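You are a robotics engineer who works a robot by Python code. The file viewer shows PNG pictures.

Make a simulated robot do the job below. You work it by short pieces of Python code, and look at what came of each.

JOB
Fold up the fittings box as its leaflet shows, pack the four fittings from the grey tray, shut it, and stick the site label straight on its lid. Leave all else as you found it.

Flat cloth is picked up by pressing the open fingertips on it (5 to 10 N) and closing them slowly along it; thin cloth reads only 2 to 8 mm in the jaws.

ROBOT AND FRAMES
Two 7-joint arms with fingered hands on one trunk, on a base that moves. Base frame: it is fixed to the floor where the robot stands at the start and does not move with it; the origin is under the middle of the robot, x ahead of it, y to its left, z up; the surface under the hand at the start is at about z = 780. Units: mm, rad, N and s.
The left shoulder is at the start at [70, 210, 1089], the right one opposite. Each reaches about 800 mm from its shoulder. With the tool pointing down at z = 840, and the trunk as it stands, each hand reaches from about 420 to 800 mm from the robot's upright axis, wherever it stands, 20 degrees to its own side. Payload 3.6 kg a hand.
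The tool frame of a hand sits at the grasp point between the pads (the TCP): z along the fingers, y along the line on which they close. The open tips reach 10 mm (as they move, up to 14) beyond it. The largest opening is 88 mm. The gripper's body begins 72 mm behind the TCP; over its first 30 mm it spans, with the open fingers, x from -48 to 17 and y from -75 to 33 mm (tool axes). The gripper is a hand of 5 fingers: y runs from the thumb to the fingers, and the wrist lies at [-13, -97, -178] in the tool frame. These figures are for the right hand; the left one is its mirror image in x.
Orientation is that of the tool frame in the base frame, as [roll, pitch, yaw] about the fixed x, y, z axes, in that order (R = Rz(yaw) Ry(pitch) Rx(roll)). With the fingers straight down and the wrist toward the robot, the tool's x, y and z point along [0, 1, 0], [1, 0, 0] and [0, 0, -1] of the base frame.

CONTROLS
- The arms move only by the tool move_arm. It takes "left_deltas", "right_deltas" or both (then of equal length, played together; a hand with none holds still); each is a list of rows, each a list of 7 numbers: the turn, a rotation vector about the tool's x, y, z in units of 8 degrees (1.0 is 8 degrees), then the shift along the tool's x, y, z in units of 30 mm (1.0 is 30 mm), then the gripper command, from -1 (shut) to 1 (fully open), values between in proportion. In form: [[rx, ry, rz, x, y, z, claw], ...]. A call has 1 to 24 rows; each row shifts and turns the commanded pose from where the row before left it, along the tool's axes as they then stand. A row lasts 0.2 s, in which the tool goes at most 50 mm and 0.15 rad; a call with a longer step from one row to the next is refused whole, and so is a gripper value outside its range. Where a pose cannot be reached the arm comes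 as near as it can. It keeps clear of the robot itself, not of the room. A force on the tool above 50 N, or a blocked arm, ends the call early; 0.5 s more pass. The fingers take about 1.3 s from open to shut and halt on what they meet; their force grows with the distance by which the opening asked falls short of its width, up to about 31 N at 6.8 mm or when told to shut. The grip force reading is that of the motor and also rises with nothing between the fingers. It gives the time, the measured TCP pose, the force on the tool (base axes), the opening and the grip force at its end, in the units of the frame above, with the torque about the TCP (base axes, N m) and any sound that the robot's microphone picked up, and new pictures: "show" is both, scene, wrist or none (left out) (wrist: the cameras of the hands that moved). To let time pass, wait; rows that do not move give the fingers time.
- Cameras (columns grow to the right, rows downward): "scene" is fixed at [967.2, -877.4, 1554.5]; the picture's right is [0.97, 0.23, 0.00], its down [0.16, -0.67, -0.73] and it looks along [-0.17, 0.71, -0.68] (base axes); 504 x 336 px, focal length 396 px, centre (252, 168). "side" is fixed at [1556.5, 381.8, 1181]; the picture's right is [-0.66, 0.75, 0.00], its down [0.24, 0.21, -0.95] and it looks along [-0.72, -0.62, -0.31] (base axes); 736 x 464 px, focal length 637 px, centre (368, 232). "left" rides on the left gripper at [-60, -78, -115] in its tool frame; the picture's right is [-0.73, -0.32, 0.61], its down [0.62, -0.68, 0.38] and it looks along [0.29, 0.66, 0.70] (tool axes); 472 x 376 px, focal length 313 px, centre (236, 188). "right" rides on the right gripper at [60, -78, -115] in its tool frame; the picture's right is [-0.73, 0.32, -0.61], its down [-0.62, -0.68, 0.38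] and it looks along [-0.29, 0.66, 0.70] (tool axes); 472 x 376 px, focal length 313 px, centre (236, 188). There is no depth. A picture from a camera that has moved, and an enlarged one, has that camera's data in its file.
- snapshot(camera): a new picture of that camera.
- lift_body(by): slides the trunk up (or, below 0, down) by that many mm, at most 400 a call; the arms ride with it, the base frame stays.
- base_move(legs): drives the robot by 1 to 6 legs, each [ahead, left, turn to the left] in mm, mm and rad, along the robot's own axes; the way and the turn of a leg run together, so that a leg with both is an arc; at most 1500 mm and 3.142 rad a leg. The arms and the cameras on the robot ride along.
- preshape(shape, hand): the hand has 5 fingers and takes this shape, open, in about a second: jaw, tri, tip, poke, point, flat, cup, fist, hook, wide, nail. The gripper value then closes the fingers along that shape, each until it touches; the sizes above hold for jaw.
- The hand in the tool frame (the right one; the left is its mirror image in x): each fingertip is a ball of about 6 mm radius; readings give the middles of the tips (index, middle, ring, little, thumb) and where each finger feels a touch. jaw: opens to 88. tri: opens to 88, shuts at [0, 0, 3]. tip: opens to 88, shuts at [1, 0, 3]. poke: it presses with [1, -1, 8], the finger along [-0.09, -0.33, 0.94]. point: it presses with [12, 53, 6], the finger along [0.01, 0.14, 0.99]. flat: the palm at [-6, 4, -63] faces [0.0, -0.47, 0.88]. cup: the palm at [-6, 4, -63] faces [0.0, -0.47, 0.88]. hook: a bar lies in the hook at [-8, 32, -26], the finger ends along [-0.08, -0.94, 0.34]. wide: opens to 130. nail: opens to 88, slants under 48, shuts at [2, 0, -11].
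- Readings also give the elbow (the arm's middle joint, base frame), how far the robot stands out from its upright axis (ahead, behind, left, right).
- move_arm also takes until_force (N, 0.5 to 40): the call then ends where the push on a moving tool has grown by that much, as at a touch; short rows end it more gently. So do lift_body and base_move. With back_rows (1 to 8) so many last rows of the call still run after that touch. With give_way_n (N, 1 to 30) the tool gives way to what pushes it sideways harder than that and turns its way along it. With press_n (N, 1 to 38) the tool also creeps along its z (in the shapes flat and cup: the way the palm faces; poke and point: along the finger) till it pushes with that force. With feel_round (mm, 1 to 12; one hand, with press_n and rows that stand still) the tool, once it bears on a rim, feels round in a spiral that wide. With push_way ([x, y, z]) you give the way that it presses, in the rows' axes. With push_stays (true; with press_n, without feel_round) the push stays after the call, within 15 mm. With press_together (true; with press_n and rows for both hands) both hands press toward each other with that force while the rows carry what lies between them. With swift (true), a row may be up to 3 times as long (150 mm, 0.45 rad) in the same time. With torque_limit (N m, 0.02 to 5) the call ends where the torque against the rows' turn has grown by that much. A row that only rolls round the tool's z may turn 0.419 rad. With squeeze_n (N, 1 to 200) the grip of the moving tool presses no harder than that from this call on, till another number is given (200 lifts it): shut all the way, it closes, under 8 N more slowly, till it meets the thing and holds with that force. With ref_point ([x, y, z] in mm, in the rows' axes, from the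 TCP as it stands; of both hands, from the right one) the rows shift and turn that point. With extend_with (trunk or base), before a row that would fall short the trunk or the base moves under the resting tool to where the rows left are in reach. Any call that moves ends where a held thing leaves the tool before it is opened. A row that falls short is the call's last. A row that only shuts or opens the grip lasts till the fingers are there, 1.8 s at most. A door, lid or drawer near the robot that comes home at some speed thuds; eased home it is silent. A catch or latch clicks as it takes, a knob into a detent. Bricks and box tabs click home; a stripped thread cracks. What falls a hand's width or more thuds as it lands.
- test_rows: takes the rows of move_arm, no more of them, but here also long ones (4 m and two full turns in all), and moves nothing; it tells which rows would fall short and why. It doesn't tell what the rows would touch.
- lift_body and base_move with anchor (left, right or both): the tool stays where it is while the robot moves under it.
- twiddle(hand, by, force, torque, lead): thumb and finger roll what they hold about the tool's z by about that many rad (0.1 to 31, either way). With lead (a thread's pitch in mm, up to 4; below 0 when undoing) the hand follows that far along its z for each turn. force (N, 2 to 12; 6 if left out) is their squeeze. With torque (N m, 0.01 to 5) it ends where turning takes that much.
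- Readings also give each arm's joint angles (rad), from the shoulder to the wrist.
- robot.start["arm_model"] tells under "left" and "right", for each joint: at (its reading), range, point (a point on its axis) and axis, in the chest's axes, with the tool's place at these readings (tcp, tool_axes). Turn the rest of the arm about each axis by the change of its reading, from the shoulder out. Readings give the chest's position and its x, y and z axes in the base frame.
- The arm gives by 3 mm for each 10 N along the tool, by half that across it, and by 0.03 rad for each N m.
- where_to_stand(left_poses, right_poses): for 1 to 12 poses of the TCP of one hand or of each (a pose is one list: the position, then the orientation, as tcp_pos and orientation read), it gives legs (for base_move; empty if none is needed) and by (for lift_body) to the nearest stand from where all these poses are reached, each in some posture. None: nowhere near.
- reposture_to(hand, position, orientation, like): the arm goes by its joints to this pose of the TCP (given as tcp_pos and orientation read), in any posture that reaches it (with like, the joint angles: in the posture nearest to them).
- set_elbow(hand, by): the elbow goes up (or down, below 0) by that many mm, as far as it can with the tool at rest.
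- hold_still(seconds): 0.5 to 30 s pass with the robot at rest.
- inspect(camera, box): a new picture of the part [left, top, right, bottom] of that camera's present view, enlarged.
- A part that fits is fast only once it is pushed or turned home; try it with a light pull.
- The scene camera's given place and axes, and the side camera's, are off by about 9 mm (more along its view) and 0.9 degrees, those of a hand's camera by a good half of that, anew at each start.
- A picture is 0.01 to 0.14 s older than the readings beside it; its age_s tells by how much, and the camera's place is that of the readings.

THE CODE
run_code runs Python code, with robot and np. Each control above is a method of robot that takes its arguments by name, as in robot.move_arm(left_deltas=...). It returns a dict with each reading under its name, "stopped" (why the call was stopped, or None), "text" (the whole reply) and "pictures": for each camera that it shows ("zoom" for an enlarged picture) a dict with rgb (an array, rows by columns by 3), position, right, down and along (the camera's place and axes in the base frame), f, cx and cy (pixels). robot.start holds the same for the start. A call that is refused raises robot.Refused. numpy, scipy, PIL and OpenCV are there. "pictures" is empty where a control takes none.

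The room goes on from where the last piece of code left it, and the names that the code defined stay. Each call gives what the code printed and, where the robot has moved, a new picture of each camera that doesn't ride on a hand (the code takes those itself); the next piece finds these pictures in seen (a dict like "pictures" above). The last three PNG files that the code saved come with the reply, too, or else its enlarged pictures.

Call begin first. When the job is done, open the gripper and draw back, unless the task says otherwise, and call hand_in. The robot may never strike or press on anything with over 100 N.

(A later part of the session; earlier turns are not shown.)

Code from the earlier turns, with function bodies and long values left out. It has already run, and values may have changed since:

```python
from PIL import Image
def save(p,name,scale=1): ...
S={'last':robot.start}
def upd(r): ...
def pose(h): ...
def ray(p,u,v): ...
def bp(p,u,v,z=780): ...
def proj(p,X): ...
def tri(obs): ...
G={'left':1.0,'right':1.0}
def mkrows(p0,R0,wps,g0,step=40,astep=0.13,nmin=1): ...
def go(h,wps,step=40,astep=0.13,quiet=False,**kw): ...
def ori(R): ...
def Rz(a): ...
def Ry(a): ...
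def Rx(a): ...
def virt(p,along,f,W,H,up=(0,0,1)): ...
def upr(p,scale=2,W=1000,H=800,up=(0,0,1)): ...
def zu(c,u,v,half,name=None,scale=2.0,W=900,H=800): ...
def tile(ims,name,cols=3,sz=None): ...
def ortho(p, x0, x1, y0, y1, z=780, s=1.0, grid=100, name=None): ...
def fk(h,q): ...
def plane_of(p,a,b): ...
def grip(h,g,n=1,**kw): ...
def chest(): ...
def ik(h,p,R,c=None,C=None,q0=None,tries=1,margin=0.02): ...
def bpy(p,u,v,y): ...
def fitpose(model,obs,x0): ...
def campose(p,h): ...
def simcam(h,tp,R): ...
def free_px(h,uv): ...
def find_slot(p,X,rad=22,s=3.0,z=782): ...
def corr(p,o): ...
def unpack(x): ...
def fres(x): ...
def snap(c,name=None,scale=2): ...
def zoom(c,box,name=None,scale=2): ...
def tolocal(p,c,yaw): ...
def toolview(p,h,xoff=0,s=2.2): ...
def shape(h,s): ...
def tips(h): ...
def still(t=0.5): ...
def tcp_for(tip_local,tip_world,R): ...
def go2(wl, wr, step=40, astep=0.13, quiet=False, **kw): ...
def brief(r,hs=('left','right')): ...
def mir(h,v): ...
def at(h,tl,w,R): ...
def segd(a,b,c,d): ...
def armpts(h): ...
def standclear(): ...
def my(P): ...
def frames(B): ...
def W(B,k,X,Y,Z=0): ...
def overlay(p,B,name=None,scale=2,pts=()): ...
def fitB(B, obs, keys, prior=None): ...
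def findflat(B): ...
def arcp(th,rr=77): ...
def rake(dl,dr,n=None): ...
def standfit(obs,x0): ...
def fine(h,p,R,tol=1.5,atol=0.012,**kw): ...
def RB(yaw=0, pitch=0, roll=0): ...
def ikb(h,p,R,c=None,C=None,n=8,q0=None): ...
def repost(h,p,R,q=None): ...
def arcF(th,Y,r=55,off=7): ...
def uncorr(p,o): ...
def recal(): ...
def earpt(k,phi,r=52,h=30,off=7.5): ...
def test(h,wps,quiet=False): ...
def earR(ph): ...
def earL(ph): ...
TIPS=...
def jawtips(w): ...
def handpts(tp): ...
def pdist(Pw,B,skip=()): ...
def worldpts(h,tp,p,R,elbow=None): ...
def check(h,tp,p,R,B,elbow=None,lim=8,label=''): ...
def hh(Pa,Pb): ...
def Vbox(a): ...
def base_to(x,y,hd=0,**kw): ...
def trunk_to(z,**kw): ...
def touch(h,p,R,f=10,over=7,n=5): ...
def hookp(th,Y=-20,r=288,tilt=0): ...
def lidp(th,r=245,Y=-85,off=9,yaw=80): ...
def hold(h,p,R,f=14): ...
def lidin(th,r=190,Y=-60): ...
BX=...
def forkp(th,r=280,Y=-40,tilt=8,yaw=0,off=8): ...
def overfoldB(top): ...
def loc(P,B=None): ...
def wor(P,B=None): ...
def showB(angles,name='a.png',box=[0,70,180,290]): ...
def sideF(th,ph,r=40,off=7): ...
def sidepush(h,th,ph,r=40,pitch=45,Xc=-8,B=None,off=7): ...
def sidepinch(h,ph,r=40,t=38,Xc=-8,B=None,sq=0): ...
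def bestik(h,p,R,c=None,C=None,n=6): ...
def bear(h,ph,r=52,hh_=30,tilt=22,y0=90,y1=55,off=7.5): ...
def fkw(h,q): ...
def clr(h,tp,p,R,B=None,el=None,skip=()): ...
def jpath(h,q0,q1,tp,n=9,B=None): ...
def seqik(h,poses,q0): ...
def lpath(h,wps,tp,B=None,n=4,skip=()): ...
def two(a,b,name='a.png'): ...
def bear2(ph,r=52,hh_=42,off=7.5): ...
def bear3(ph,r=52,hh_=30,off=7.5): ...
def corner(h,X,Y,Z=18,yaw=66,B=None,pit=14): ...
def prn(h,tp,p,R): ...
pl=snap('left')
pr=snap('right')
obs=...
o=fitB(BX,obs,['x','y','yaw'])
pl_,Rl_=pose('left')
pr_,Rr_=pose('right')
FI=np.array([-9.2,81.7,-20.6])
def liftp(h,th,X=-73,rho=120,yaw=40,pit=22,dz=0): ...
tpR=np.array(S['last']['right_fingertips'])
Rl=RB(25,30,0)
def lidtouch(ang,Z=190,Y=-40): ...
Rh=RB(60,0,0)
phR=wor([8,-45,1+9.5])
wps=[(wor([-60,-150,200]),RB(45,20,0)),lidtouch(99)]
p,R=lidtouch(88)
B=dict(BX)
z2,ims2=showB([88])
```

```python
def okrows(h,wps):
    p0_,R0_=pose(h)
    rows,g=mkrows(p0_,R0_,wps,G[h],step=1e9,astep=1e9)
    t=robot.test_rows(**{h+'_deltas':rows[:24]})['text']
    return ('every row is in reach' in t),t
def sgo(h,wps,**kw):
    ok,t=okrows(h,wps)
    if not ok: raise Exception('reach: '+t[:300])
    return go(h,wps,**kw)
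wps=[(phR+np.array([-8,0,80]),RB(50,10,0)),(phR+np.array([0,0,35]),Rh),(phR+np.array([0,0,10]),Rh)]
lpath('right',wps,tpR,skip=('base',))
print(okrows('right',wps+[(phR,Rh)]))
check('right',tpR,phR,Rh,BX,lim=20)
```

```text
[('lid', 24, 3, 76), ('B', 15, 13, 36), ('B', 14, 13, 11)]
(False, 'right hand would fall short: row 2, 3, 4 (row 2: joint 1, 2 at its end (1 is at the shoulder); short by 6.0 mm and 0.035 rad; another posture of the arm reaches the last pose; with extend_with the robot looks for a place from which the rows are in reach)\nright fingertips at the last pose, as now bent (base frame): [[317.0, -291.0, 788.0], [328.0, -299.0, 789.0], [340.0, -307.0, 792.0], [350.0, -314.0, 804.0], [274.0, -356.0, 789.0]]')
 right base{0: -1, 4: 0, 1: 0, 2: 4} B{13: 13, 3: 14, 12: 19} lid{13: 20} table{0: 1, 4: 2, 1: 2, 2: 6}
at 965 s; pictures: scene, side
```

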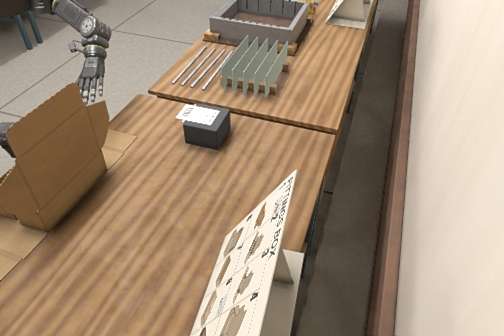

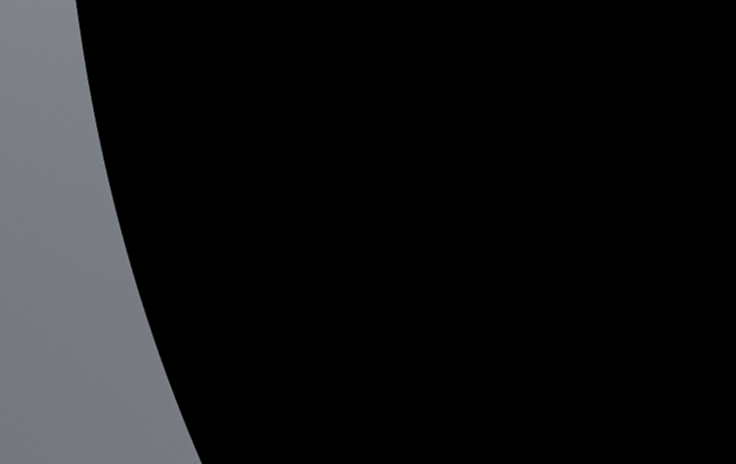

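```python
print(S['last']['right_joint angles'],S['last']['right_elbow'],chest()[0])
for l in ikb('right',phR,Rh,n=10)[:6]: print(l)
pS=phR+np.array([-25,-10,130])
for l in ikb('right',pS,RB(50,10,0),n=10)[:6]: print('S',l)
```

```text
[-1.096, 2.559, 0.773, 2.374, 0.122, -1.164, 2.124] [131.5, -600.0, 1222.5] [-185.4 -238.5 1117.5]
(0.0, 0.6, array([ 1.09 ,  0.82 , -1.447,  1.887,  1.069, -0.816,  0.201]), array([  90.266, -651.374, 1014.899]))
(0.0, 0.6, array([ 1.09 ,  0.82 , -1.447,  1.887,  1.069, -0.816,  0.201]), array([  90.263, -651.374, 1014.892]))
(0.0, 0.59, array([ 1.078,  0.819, -1.432,  1.887,  1.067, -0.823,  0.195]), array([  89.348, -651.168, 1012.675]))
(0.0, 0.53, array([ 0.98 ,  0.805, -1.307,  1.887,  1.049, -0.886,  0.148]), array([  81.883, -648.545,  994.808]))
(0.0, 0.3, array([ 1.517,  0.775, -1.99 ,  1.888, -2.044,  0.536, -2.706]), array([ 120.953, -642.257, 1093.544]))
(0.0, 0.0, array([ 0.519,  0.567, -0.675,  1.887, -2.26 ,  1.255,  3.002]), array([  36.902, -596.852,  896.397]))
S (0.0, 0.26, array([ 1.351,  1.031, -1.46 ,  2.252,  0.989, -0.867,  0.631]), array([  63.392, -695.12 , 1081.611]))
S (0.0, 0.26, array([ 1.277,  1.025, -1.375,  2.252,  0.99 , -0.901,  0.602]), array([  61.967, -694.249, 1070.395]))
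S (0.0, 0.26, array([ 1.351,  1.031, -1.46 ,  2.252,  0.989, -0.867,  0.631]), array([  63.391, -695.119, 1081.6  ]))
S (0.0, 0.26, array([ 0.897,  0.93 , -0.936,  2.252,  0.974, -1.102,  0.443]), array([  53.199, -678.983, 1005.681]))
S (0.0, 0.22, array([-0.929,  2.345,  0.672,  2.253,  0.694, -0.409,  1.289]), array([  80.134, -653.258, 1236.152]))
S (0.0, 0.22, array([-0.929,  2.345,  0.672,  2.253,  0.694, -0.409,  1.289]), array([  80.133, -653.261, 1236.149]))
at 965 s; pictures: none, as the robot has not moved
```

```python
q=np.array(S['last']['right_joint angles'])
pA=np.array([240,-430,950.]); RA=RB(45,15,0)
print(okrows('right',[(pA,RA)])); lpath('right',[(pA,RA)],tpR)
e,m,qA,el=ikb('right',pA,RA,n=1,q0=q)[0]; print(e,m,qA)
L=ikb('right',pA,RA,n=10)
for l in L[:4]: print(l)
qT=ik('right',pA,RA,q0=np.array([1.2,1.1,-1.4,2.2,1.0,-0.9,0.5]))[1]; print(qT)
jpath('right',qA,qT,tpR)
```

```text
(True, 'every row is in reach\nright fingertips at the last pose, as now bent (base frame): [[267.0, -402.0, 956.0], [275.0, -413.0, 957.0], [284.0, -424.0, 961.0], [290.0, -436.0, 972.0], [211.0, -453.0, 937.0]]')
[('lid', 38, 3, 137)]
0.0 0.1 [-0.521  1.878  0.329  2.414  0.973 -0.419  0.772]
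(0.0, 0.1, array([-0.521,  1.878,  0.329,  2.414,  0.973, -0.419,  0.772]), array([ -40.763, -736.937, 1192.888]))
(0.0, 0.1, array([ 0.957,  1.436, -1.014,  2.414,  1.134, -0.736,  0.445]), array([ -52.567, -748.209, 1093.033]))
(0.0, 0.1, array([ 0.765,  1.414, -0.808,  2.414,  1.139, -0.77 ,  0.423]), array([ -53.15 , -747.297, 1082.721]))
(0.0, 0.1, array([ 0.834,  1.423, -0.883,  2.414,  1.137, -0.757,  0.431]), array([ -52.935, -747.703, 1086.792]))
[ 1.251  1.452 -1.324  2.414  1.127 -0.698  0.472]
  0.00 [ 240. -430.  950.] [ -41. -737. 1193.] ('dR', 66, 3, 169)
  0.12 [ 243. -458.  954.] [ -64. -744. 1187.] ('dR', 61, 3, 173)
  0.25 [ 243. -477.  955.] [ -82. -749. 1175.] ('dR', 64, 3, 175)
  0.38 [ 243. -486.  955.] [ -93. -752. 1159.] ('dR', 67, 12, 175)
  0.50 [ 242. -485.  953.] [ -97. -754. 1141.] ('dR', 68, 12, 174)
  0.62 [ 242. -477.  951.] [ -93. -755. 1125.] ('dR', 66, 3, 172)
  0.75 [ 242. -463.  950.] [ -83. -754. 1113.] ('dR', 62, 3, 171)
  0.88 [ 241. -446.  950.] [ -69. -752. 1105.] ('dR', 63, 3, 170)
  1.00 [ 240. -430.  950.] [ -52. -749. 1105.] ('dR', 66, 3, 169)
at 965 s; pictures: scene, side
```

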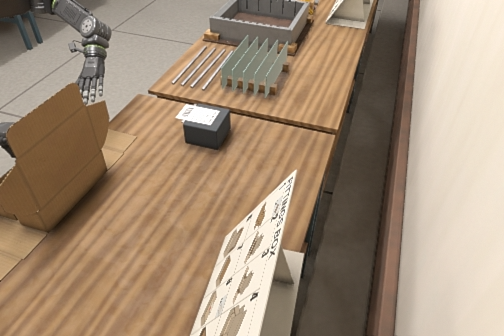

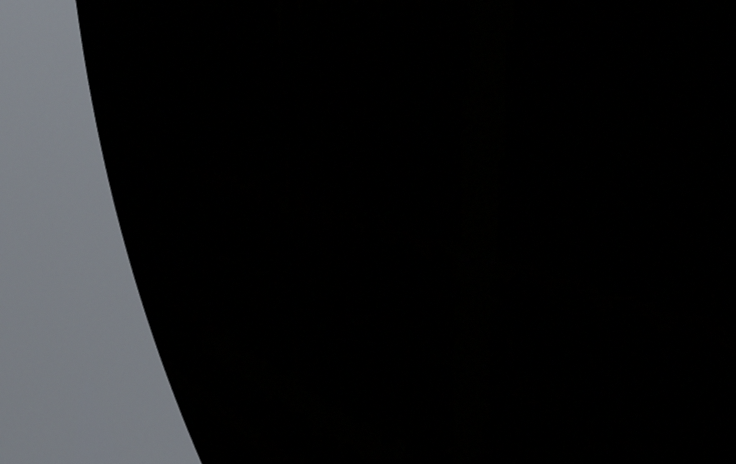

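```python
r=sgo('right',[(pA,RA)])
q=np.array(S['last']['right_joint angles']); print(q); jpath('right',q,qT,tpR,n=5)
repost('right',pA,RA,qT)
trunk_to(1180,anchor='both')
print(S['last']['right_joint angles'],S['last']['left_joint angles'],chest()[0],pose('right')[0],pose('left')[0])
wps=[(phR+np.array([-15,-10,110]),RB(50,10,0)),(phR+np.array([0,0,45]),Rh),(phR+np.array([0,0,10]),Rh)]
lpath('right',wps,tpR,skip=('base',))
print(okrows('right',wps+[(phR,Rh)]))
```

```text
t=966.1 stop=-
  right p=[ 239.7 -430.4  949.3] o=[ 2.879 -0.004  2.242] F=[-0.3  0.1  0.5] w=67.7 gf=0.0
[-0.393  2.175  0.068  2.421  0.22  -0.225  1.653]
  0.00 [ 236. -431.  950.] [ -23. -701. 1272.] ('dR', 70, 3, 169)
  0.25 [ 255. -509.  974.] [ -91. -733. 1240.] ('dR', 68, 1, 171)
  0.50 [ 254. -530.  970.] [-119. -752. 1182.] ('dR', 78, 0, 166)
  0.75 [ 251. -494.  957.] [-102. -758. 1129.] ('dR', 65, 2, 180)
  1.00 [ 238. -432.  952.] [ -53. -751. 1107.] ('dR', 67, 3, 172)
t=968.7 stop=-
  right p=[ 239.9 -430.   949.4] o=[2.887 0.    2.239] F=[-0.1 -0.7  0.5] w=67.7 gf=0.1
   q [1.049, 1.436, -1.141, 2.419, 1.091, -0.716, 0.476] elbow [-51.6, -751.8, 1105.2]
trunk None [-185.5, -239.9, 1180.2]
[0.892, 1.407, -1.187, 2.375, 0.869, -0.607, 0.543] [1.031, 1.239, -1.332, 1.758, 2.194, -0.81, -1.21] [-185.5 -239.9 1180.2] [ 240.  -430.4  948.9] [278.3   1.5 896.9]
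[('lid', 31, 3, 106), ('B', 15, 13, 46), ('B', 14, 13, 11)]
(True, 'every row is in reach\nright fingertips at the last pose, as now bent (base frame): [[319.0, -291.0, 790.0], [331.0, -300.0, 791.0], [342.0, -307.0, 794.0], [353.0, -315.0, 806.0], [276.0, -357.0, 790.0]]')
at 970 s; pictures: scene, side
```

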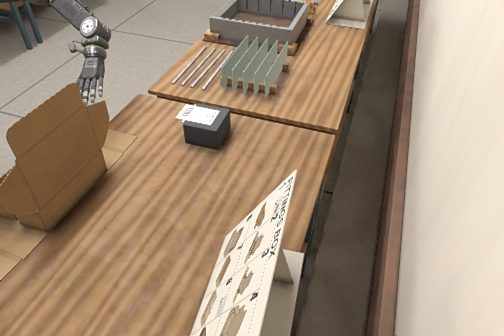

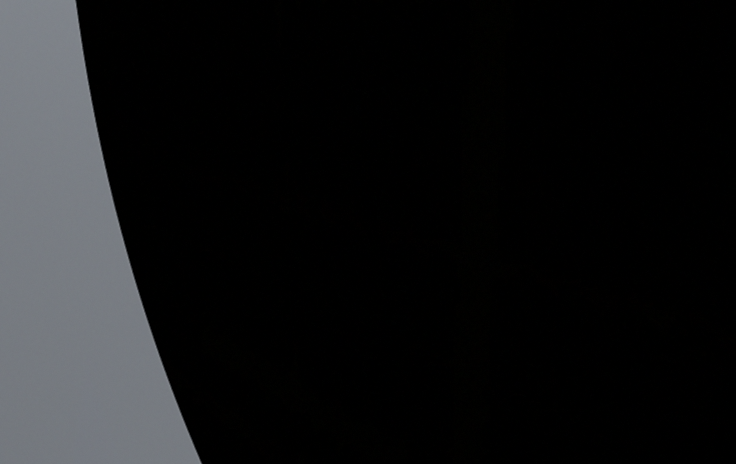

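```python
r=sgo('right',wps,step=25)
hold('right',phR,Rh,24)
print(S['last']['right_force'],loc(pose('right')[0]),S['last'].get('right_touch'))
def liftp(h,th,X=-73,rho=120,yaw=30,pit=26,dz=0):
    s=1 if h=='left' else -1; a=np.radians(th)
    tip=wor([X,s*(123+rho*np.cos(a)+7*np.sin(a)),rho*np.sin(a)-7*np.cos(a)+dz])
    R=RB(-s*yaw,pit,0)
    return tip-R@(FI*np.array([s,1,1])),R
wl=[liftp('left',0,-120,dz=110),liftp('left',0,-135,dz=40)]
lpath('left',wl,TIPS['flat']); print(okrows('left',wl+[liftp('left',0,-135,dz=-12),liftp('left',0,-70,dz=-12),liftp('left',30,-50),liftp('left',85,-45)]))
```

```text
t=972.6 stop=-
  right p=[ 299.5 -326.4  802.4] o=[3.14  0.005 2.491] F=[-0.6  0.1  0. ] w=67.7 gf=0.1
t=974.8 stop=stopped in row 8 (right hand): the force on the tool changed by as much as was asked; the commanded pose now l
  right p=[ 300.5 -324.1  794.3] o=[3.135 0.    2.501] F=[ 0.  -0.3  1.7] w=68.8 gf=0.0 touch=[None, [-7.8, 39.9, 11.4], None, None, None]
t=976.4 stop=-
  right p=[ 299.9 -325.3  792.3] o=[3.129 0.001 2.5  ] F=[ 0.08 -0.86 18.88] w=65.5 gf=2.1 touch=[[8.0, 38.4, 10.0], [-7.3, 38.8, 9.4], None, None, [1.4, -45.3, 8.9]]
  {'right_still pressing with': 24}
[-1.7, -1.4, 23.1] [  9.014 -44.345  10.8  ] [[8.0, 38.4, 10.0], [-7.3, 38.8, 9.4], None, None, [1.4, -45.3, 8.9]]
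[('IL', 99, 2, 129), ('IL', 46, 2, 999)]
(True, 'every row is in reach\nleft fingertips at the last pose, as now bent (base frame): [[268.0, -137.0, 900.0], [287.0, -127.0, 900.0], [291.0, -107.0, 901.0], [286.0, -80.0, 902.0], [222.0, -134.0, 903.0]]')
at 976 s; pictures: scene, side
```

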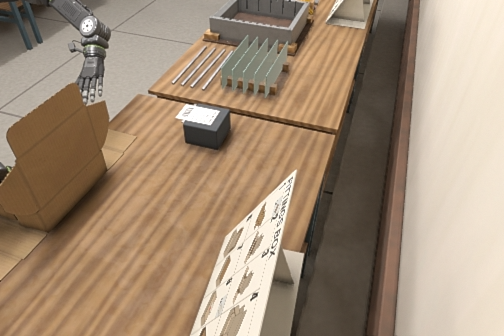

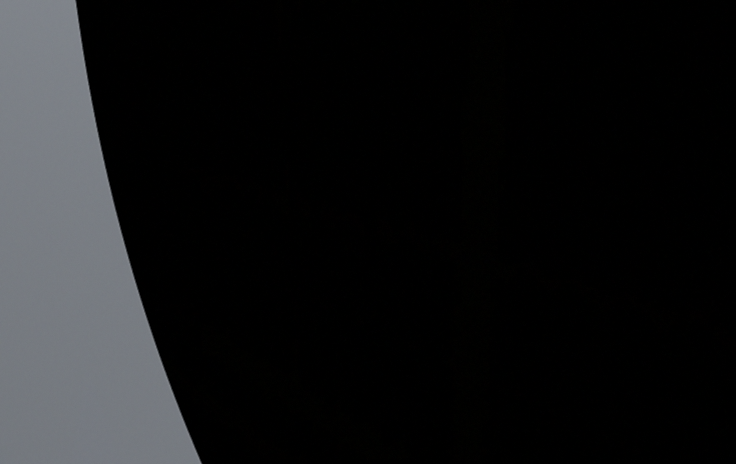

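```python
r=sgo('left',wl[:1]); pl0=snap('left')
r=sgo('left',wl[1:]); pl=snap('left')
ed=[np.array([256+0.118*(y+300),y,780.3]) for y in range(-150,120,20)]
a=overlay(pl0,BX,None,2,pts=ed); b=overlay(pl,BX,None,2,pts=ed); two(a,b,'a.png')
pr=snap('right'); overlay(pr,BX,'b.png',2)
print([loc(t).round(0) for t in tips('left')])
```

```text
t=979.3 stop=-
  left p=[159.   20.9 832. ] o=[2.686 0.001 0.93 ] F=[ 0.2  0.  -0.5] w=0.1 gf=0.1
  {'right_still pressing with': 24}
t=980.3 stop=-
  left p=[142.1  24.7 757. ] o=[ 2.685 -0.001  0.929] F=[ 0.2  0.1 -0.7] w=0.1 gf=0.0
  {'right_still pressing with': 24}
[array([-140.,  244.,   29.]), array([-122.,  256.,   30.]), array([-120.,  275.,   30.]), array([-129.,  303.,   32.]), array([-186.,  241.,   32.])]
at 980 s; pictures: scene, side, a.png, b.png
```

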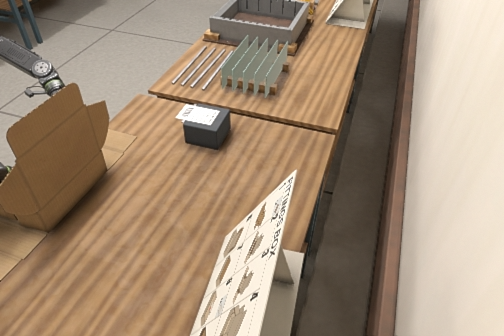

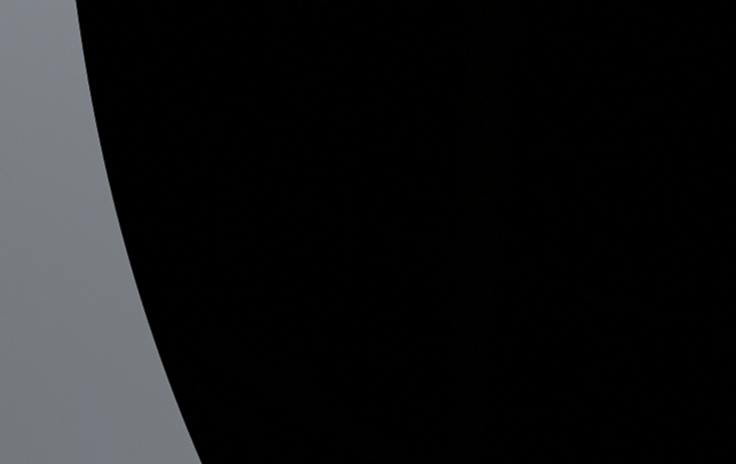

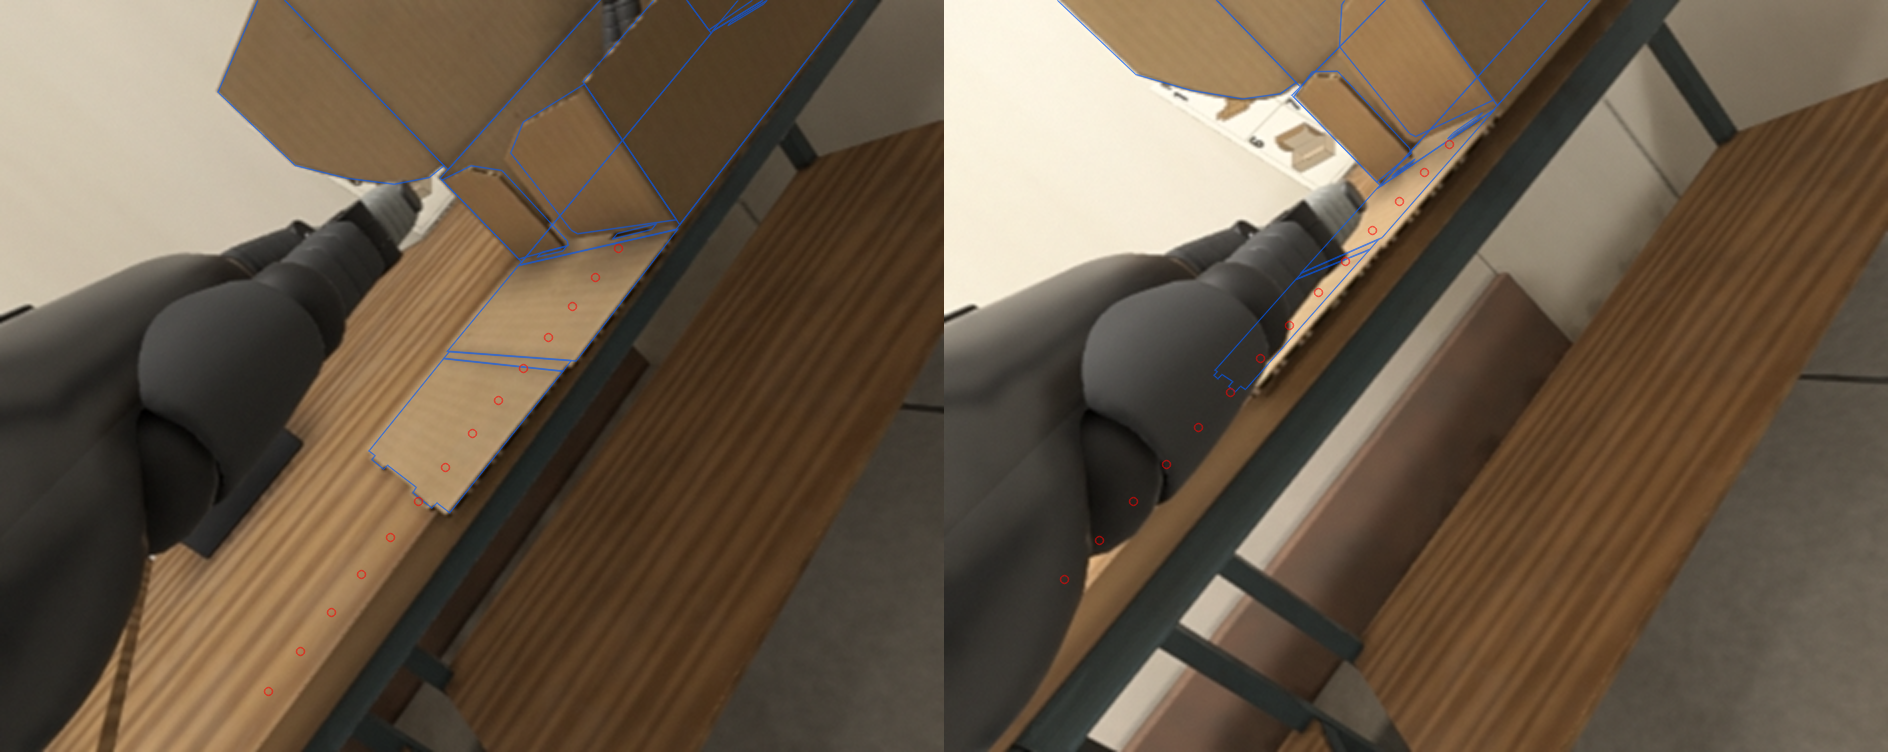

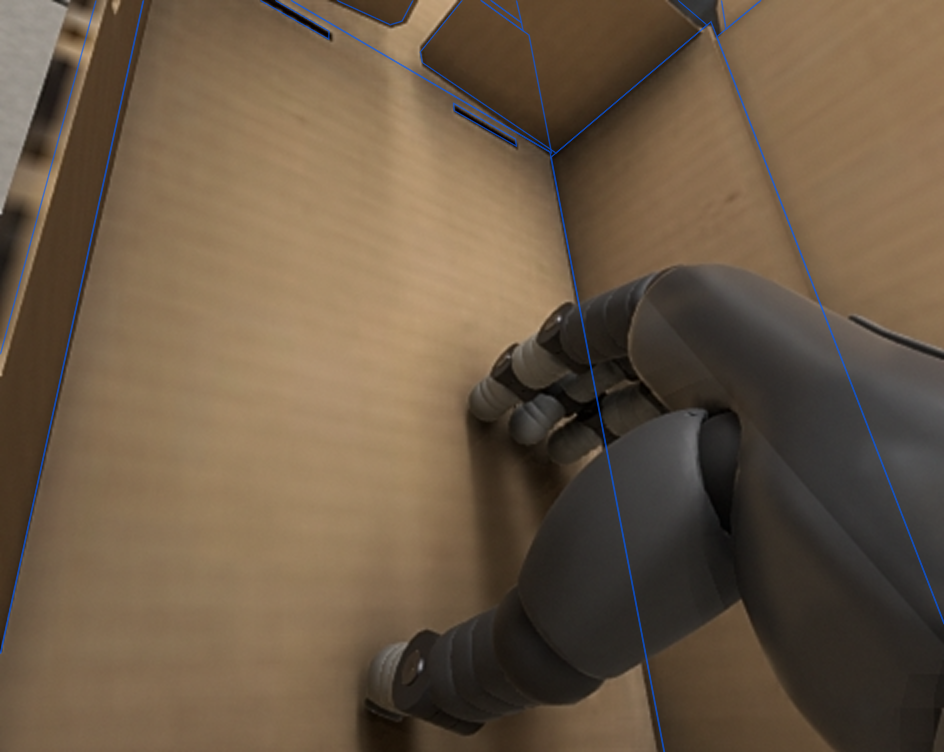

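```python
for u,v in ((200,279),(150,344),(215,260)):
    P_=bp(pl0,u,v,780.3); print(np.round(P_,0),loc(P_).round(0))
z=zoom('left',[100,140,330,376]); overlay(z,BX,'a.png',2,pts=[wor([-48,Y,-1.2]) for Y in range(100,400,20)])
```

```text
[274.  35. 780.] [-60. 310.  -1.]
[280.  97. 780.] [-61. 373.  -1.]
[271.  15. 780.] [-60. 290.  -1.]
at 980 s; pictures: a.png
```

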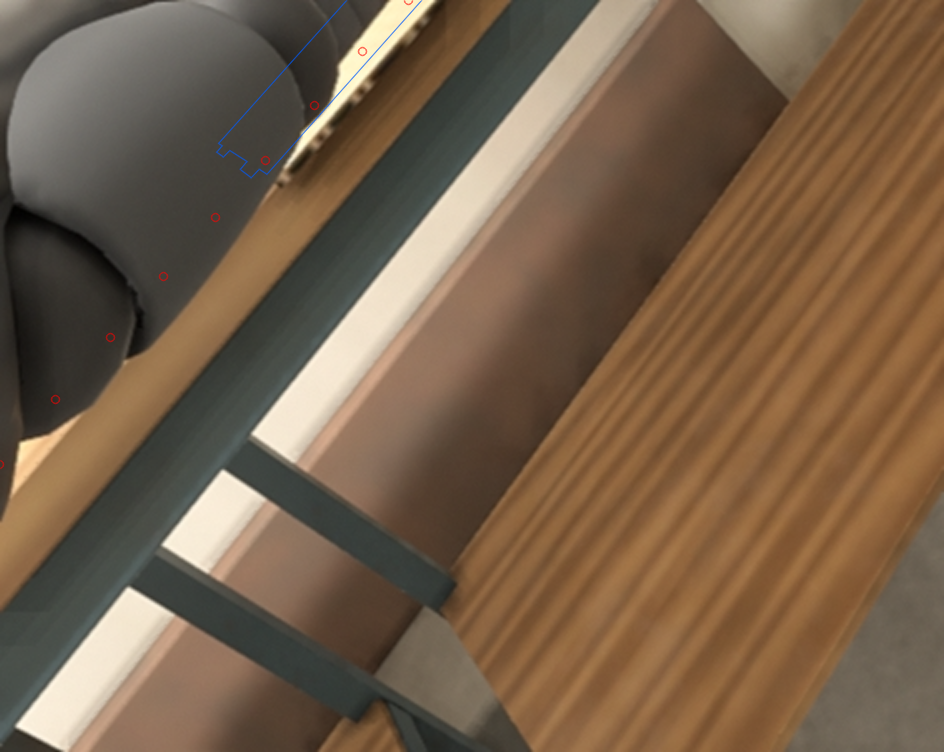

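```python
FM=np.array([9,88.9,-16.2])
def midp(h,X,Y,Z,yaw=25,pit=26):
    s=1 if h=='left' else -1; R=RB(-s*yaw,pit,0)
    return wor([X,s*Y,Z])-R@(FM*np.array([s,1,1])),R
r=sgo('left',[midp('left',-110,186,20),midp('left',-105,186,-17)],step=20)
fine('left',*midp('left',-100,186,-17))
print([loc(t).round(0) for t in tips('left')])
r=go('left',[midp('left',-50,186,-17)],step=3,until_force=1.5)
print([loc(t).round(0) for t in tips('left')])
pl=snap('left'); overlay(pl,BX,'a.png',2)
```

```text
t=982.7 stop=-
  left p=[151.7 -55.2 712.2] o=[2.689 0.    1.012] F=[ 0.4  0.4 -0.1] w=0.1 gf=0.1
  {'right_still pressing with': 24}
[array([-118.,  172.,  -17.]), array([-101.,  186.,  -15.]), array([-102.,  205.,  -16.]), array([-113.,  232.,  -14.]), array([-164.,  166.,  -14.])]
t=987.5 stop=stopped in row 16 (left hand): the force on the tool changed by as much as was asked; the commanded pose now l
  left p=[191.1 -58.3 709.2] o=[ 2.688 -0.004  1.011] F=[-0.5  0.   0. ] w=0.1 gf=0.1
  {'right_still pressing with': 24}
[array([-78., 171., -19.]), array([-61., 185., -18.]), array([-60., 205., -17.]), array([-72., 231., -16.]), array([-123.,  166.,  -15.])]
at 988 s; pictures: scene, side, a.png
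```

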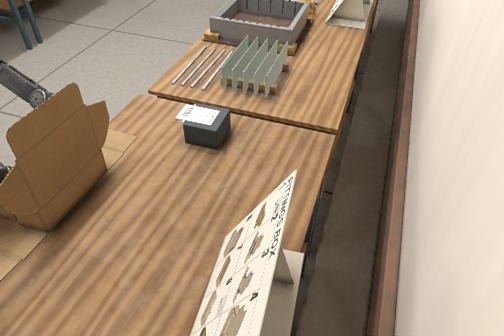

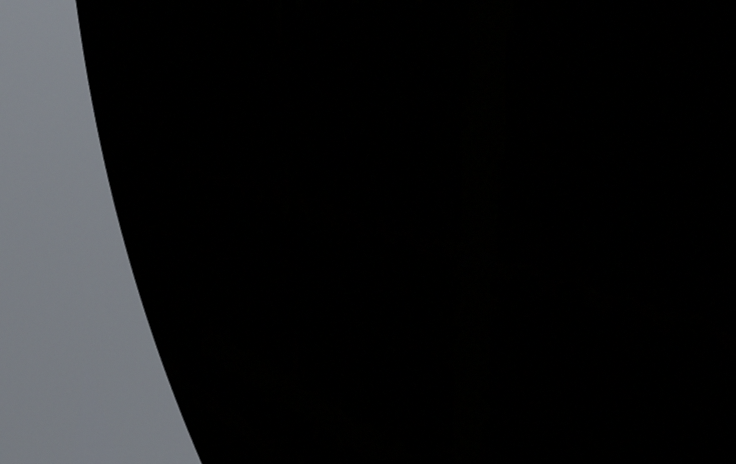

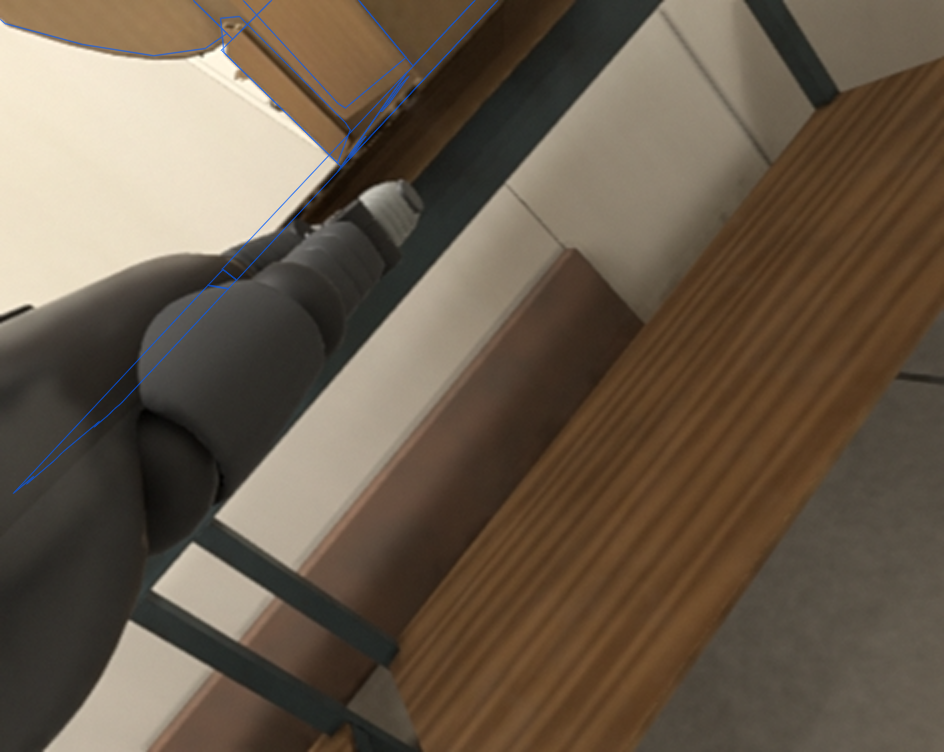

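```python
def lp(h,th,X,rho): return liftp(h,th,X,rho,yaw=25,pit=26)
wl=[midp('left',-63,186,-15),midp('left',-63,186,0),midp('left',-63,186,14),lp('left',25,-78,55),lp('left',32,-62,70),lp('left',38,-50,85),lp('left',45,-45,100)]
r=sgo('left',wl,step=6)
B=dict(BX); B['SL']=45
pl=snap('left'); a=overlay(pl,B,None,2); z=zoom('scene',[0,70,180,300]); b=overlay(z,B,None,2); two(a,b,'a.png')
pr=snap('right'); overlay(pr,B,'b.png',2)
```

```text
t=991.9 stop=-
  left p=[225.6 -34.4 792.6] o=[2.693 0.004 1.02 ] F=[-1.1  0.5 -1.4] w=80.4 gf=0.0 touch=[[-14.7, 83.1, -26.1], None, None, None, None]
  {'right_still pressing with': 24}
at 992 s; pictures: scene, side, a.png, b.png
```

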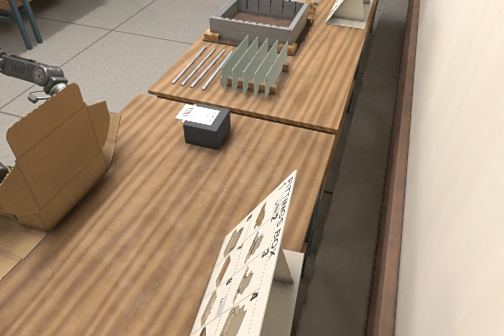

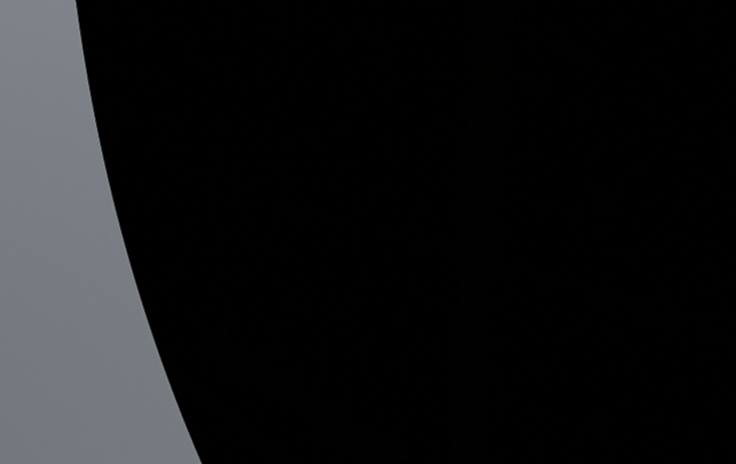

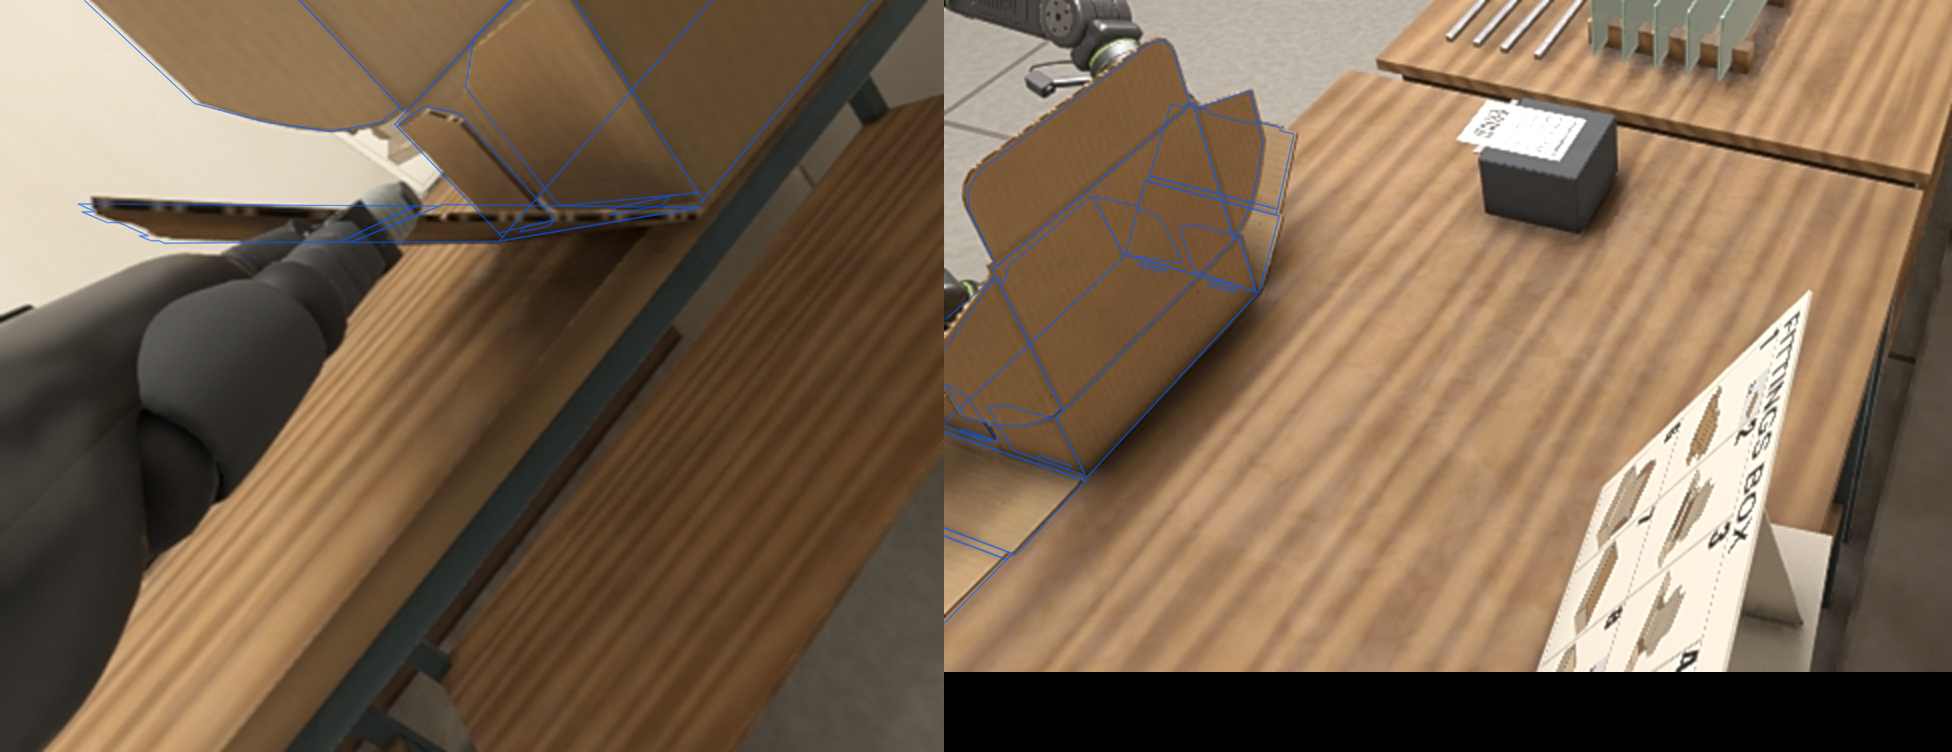

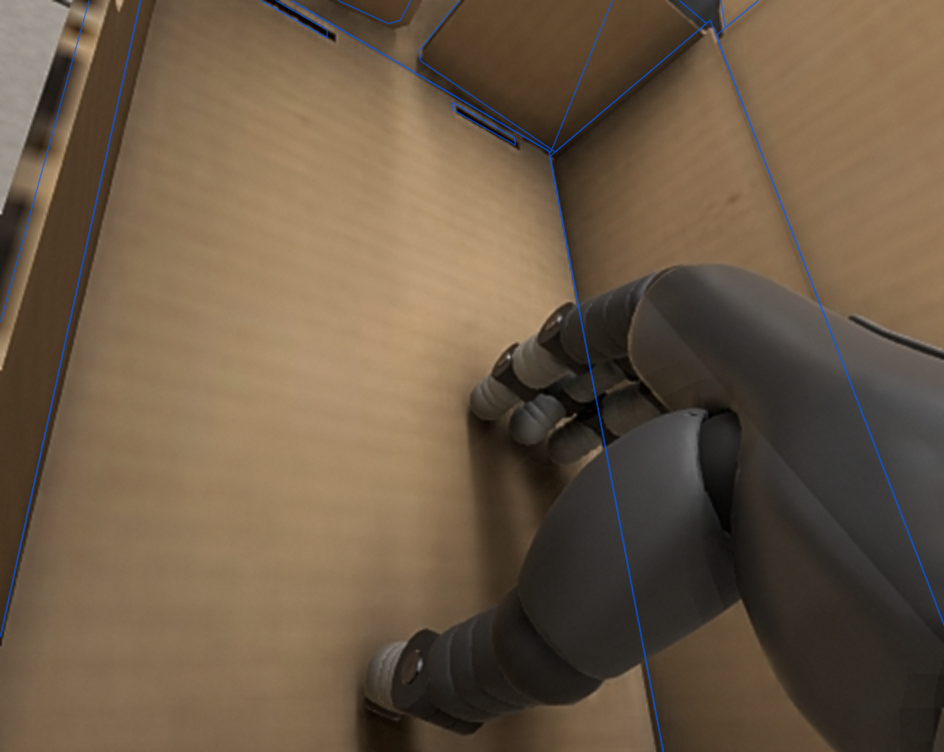

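```python
wl=[liftp('left',th,-35,100,yaw=yw,pit=26) for th,yw in ((52,30),(60,35),(68,40),(76,45))]
B=dict(BX); B['SL']=87; p,R=liftp('left',87,-35,100,yaw=45,pit=26); check('left',TIPS['flat'],p,R,B,lim=15)
r=sgo('left',wl,step=7); B['SL']=76
pl=snap('left'); a=overlay(pl,B,None,2); z=zoom('scene',[40,80,150,200]); b=overlay(z,B,None,2); two(a,b,'a.png')
r=sgo('left',[liftp('left',th,-35,100,yaw=45,pit=26) for th in (81,87)],step=5); B['SL']=87
pl=snap('left'); a=overlay(pl,B,None,2); pr=snap('right'); b=overlay(pr,B,None,2); two(a,b,'b.png')
```

```text
left sL{0: 10, 1: 14} IL{0: 0, 10: 6, 1: 7, 4: 10}
t=995.1 stop=-
  left p=[247.6 -67.7 825.2] o=[2.685 0.002 0.668] F=[-0.9  0.5  0.1] w=80.4 gf=0.1 touch=[[-13.5, 87.0, -18.3], None, None, None, None]
  {'right_still pressing with': 24}
t=996.7 stop=-
  left p=[243.8 -84.5 826.2] o=[2.687 0.003 0.67 ] F=[ 0.6 -0.4 -0.5] w=0.0 gf=0.1 touch=[[-14.1, 86.3, -20.0], None, None, None, None]
  {'right_still pressing with': 24}
at 997 s; pictures: scene, side, a.png, b.png
```

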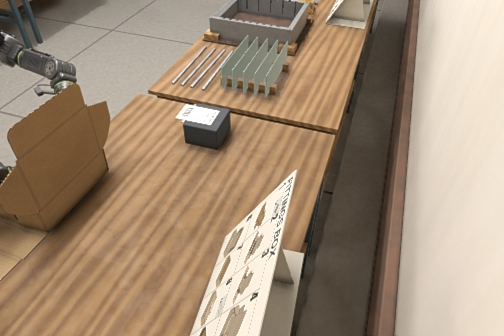

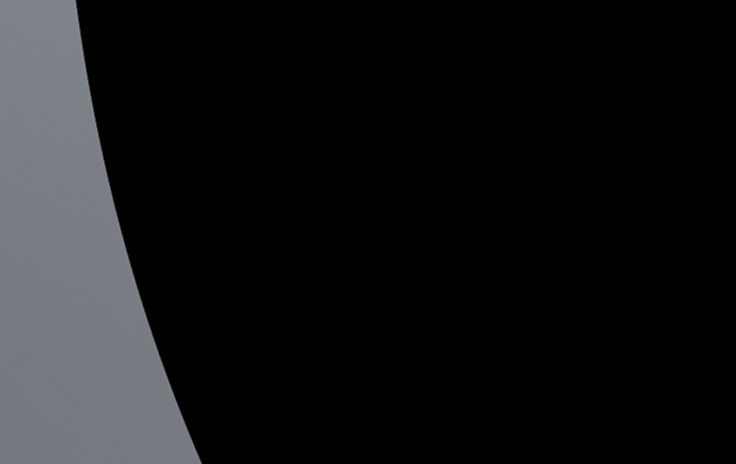

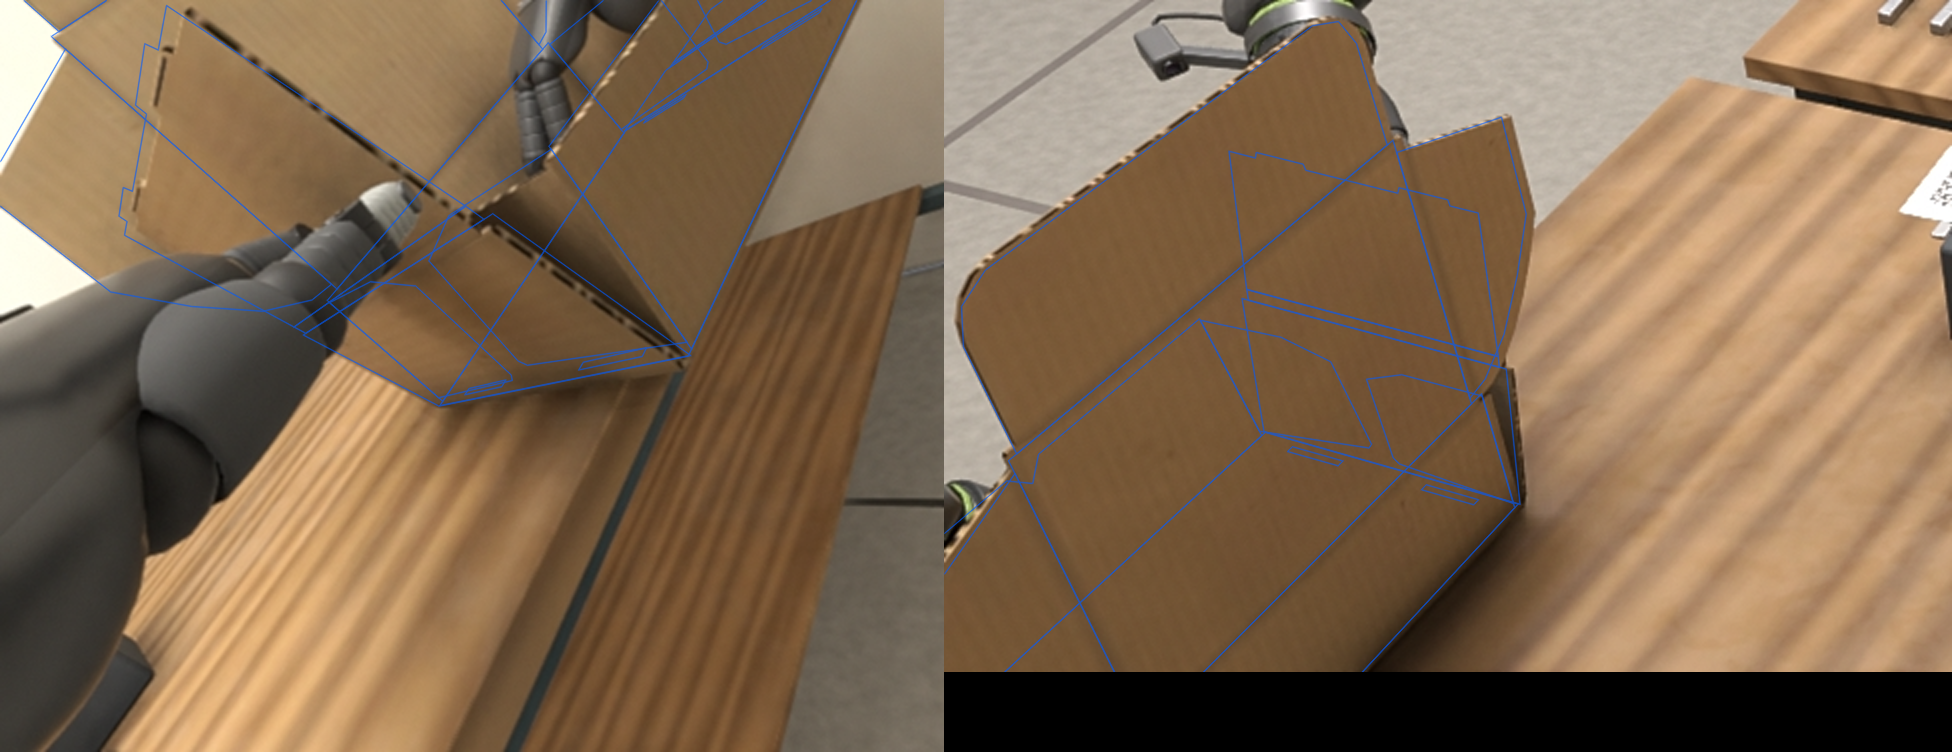

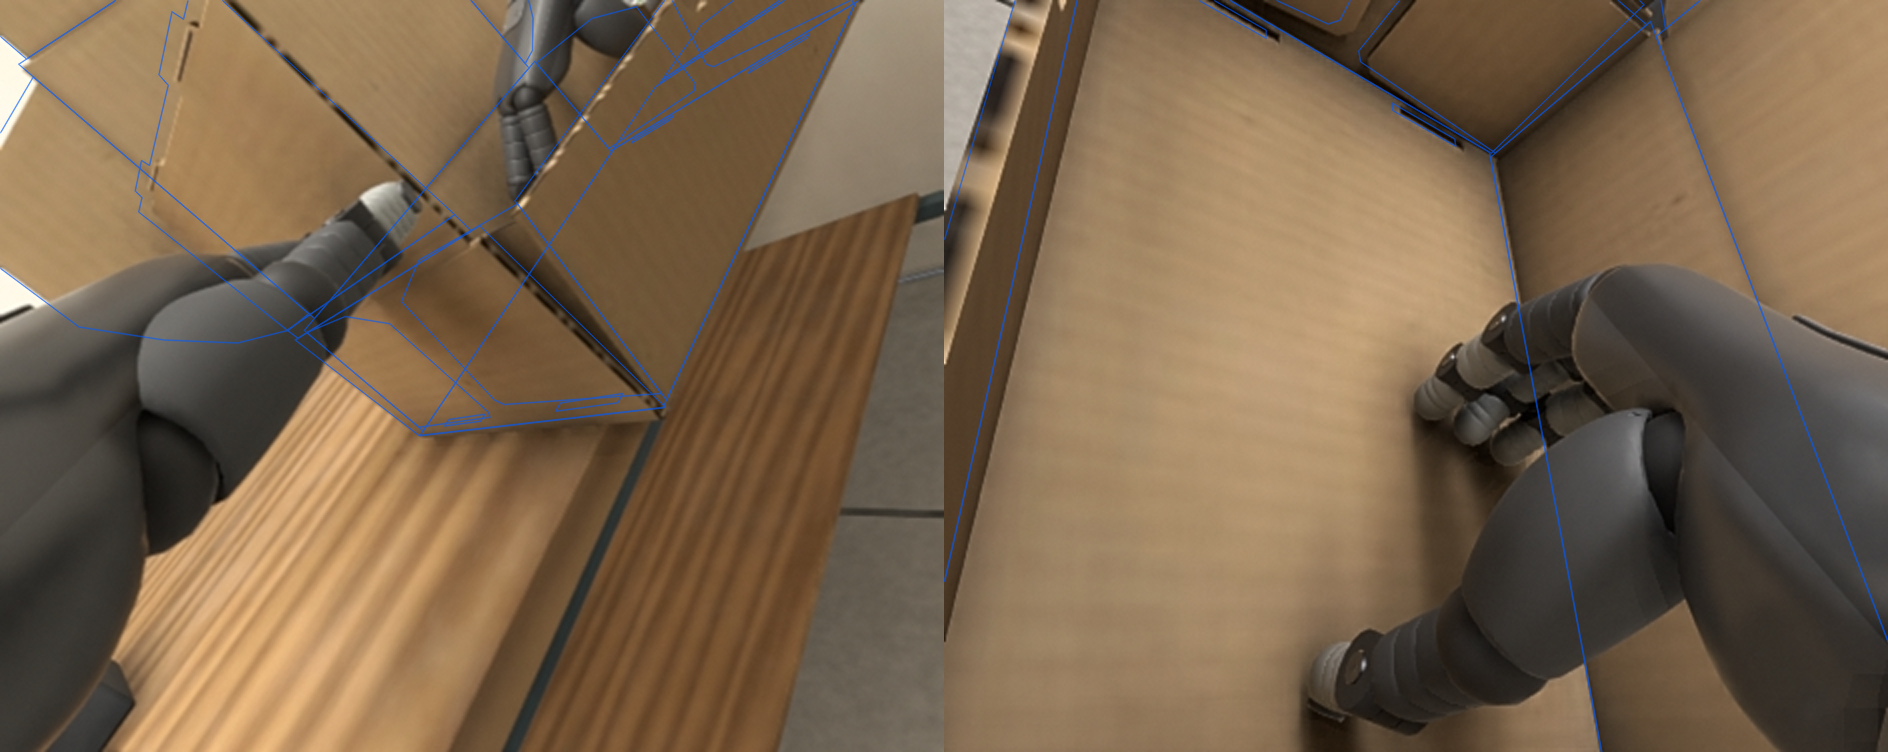

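```python
r=sgo('left',[liftp('left',th,-35,100,yaw=45,pit=26) for th in (75,62,50)]+[liftp('left',48,-100,100,yaw=35,pit=26)],step=14)
B=dict(BX); B['SL']=60
pl=snap('left'); a=overlay(pl,B,None,2)
wl=[midp('left',-125,170,65),midp('left',-112,85,60),midp('left',-100,85,60)]
lpath('left',wl,TIPS['flat'],B)
PR=worldpts('right',np.array(S['last']['right_fingertips']),*pose('right'),np.array(S['last']['right_elbow']))
print([hh(worldpts('left',TIPS['flat'],*w),PR) for w in wl])
print(okrows('left',wl+[midp('left',-87,85,60)]))
Image.fromarray(a).save('a.png')
```

```text
t=999.6 stop=-
  left p=[178.1 -24.4 795.6] o=[ 2.684 -0.005  0.83 ] F=[-0.4 -0.5  0.4] w=0.0 gf=0.1
  {'right_still pressing with': 24}
[('IL', 28, 1, 999), ('F', 18, 2, 999), ('F', 6, 2, 999)]
[(215, 1, 10), (148, 1, 10), (138, 1, 10)]
(True, 'every row is in reach\nleft fingertips at the last pose, as now bent (base frame): [[203.0, -197.0, 842.0], [221.0, -186.0, 841.0], [224.0, -166.0, 842.0], [215.0, -139.0, 844.0], [158.0, -198.0, 845.0]]')
at 1000 s; pictures: scene, side, a.png
```

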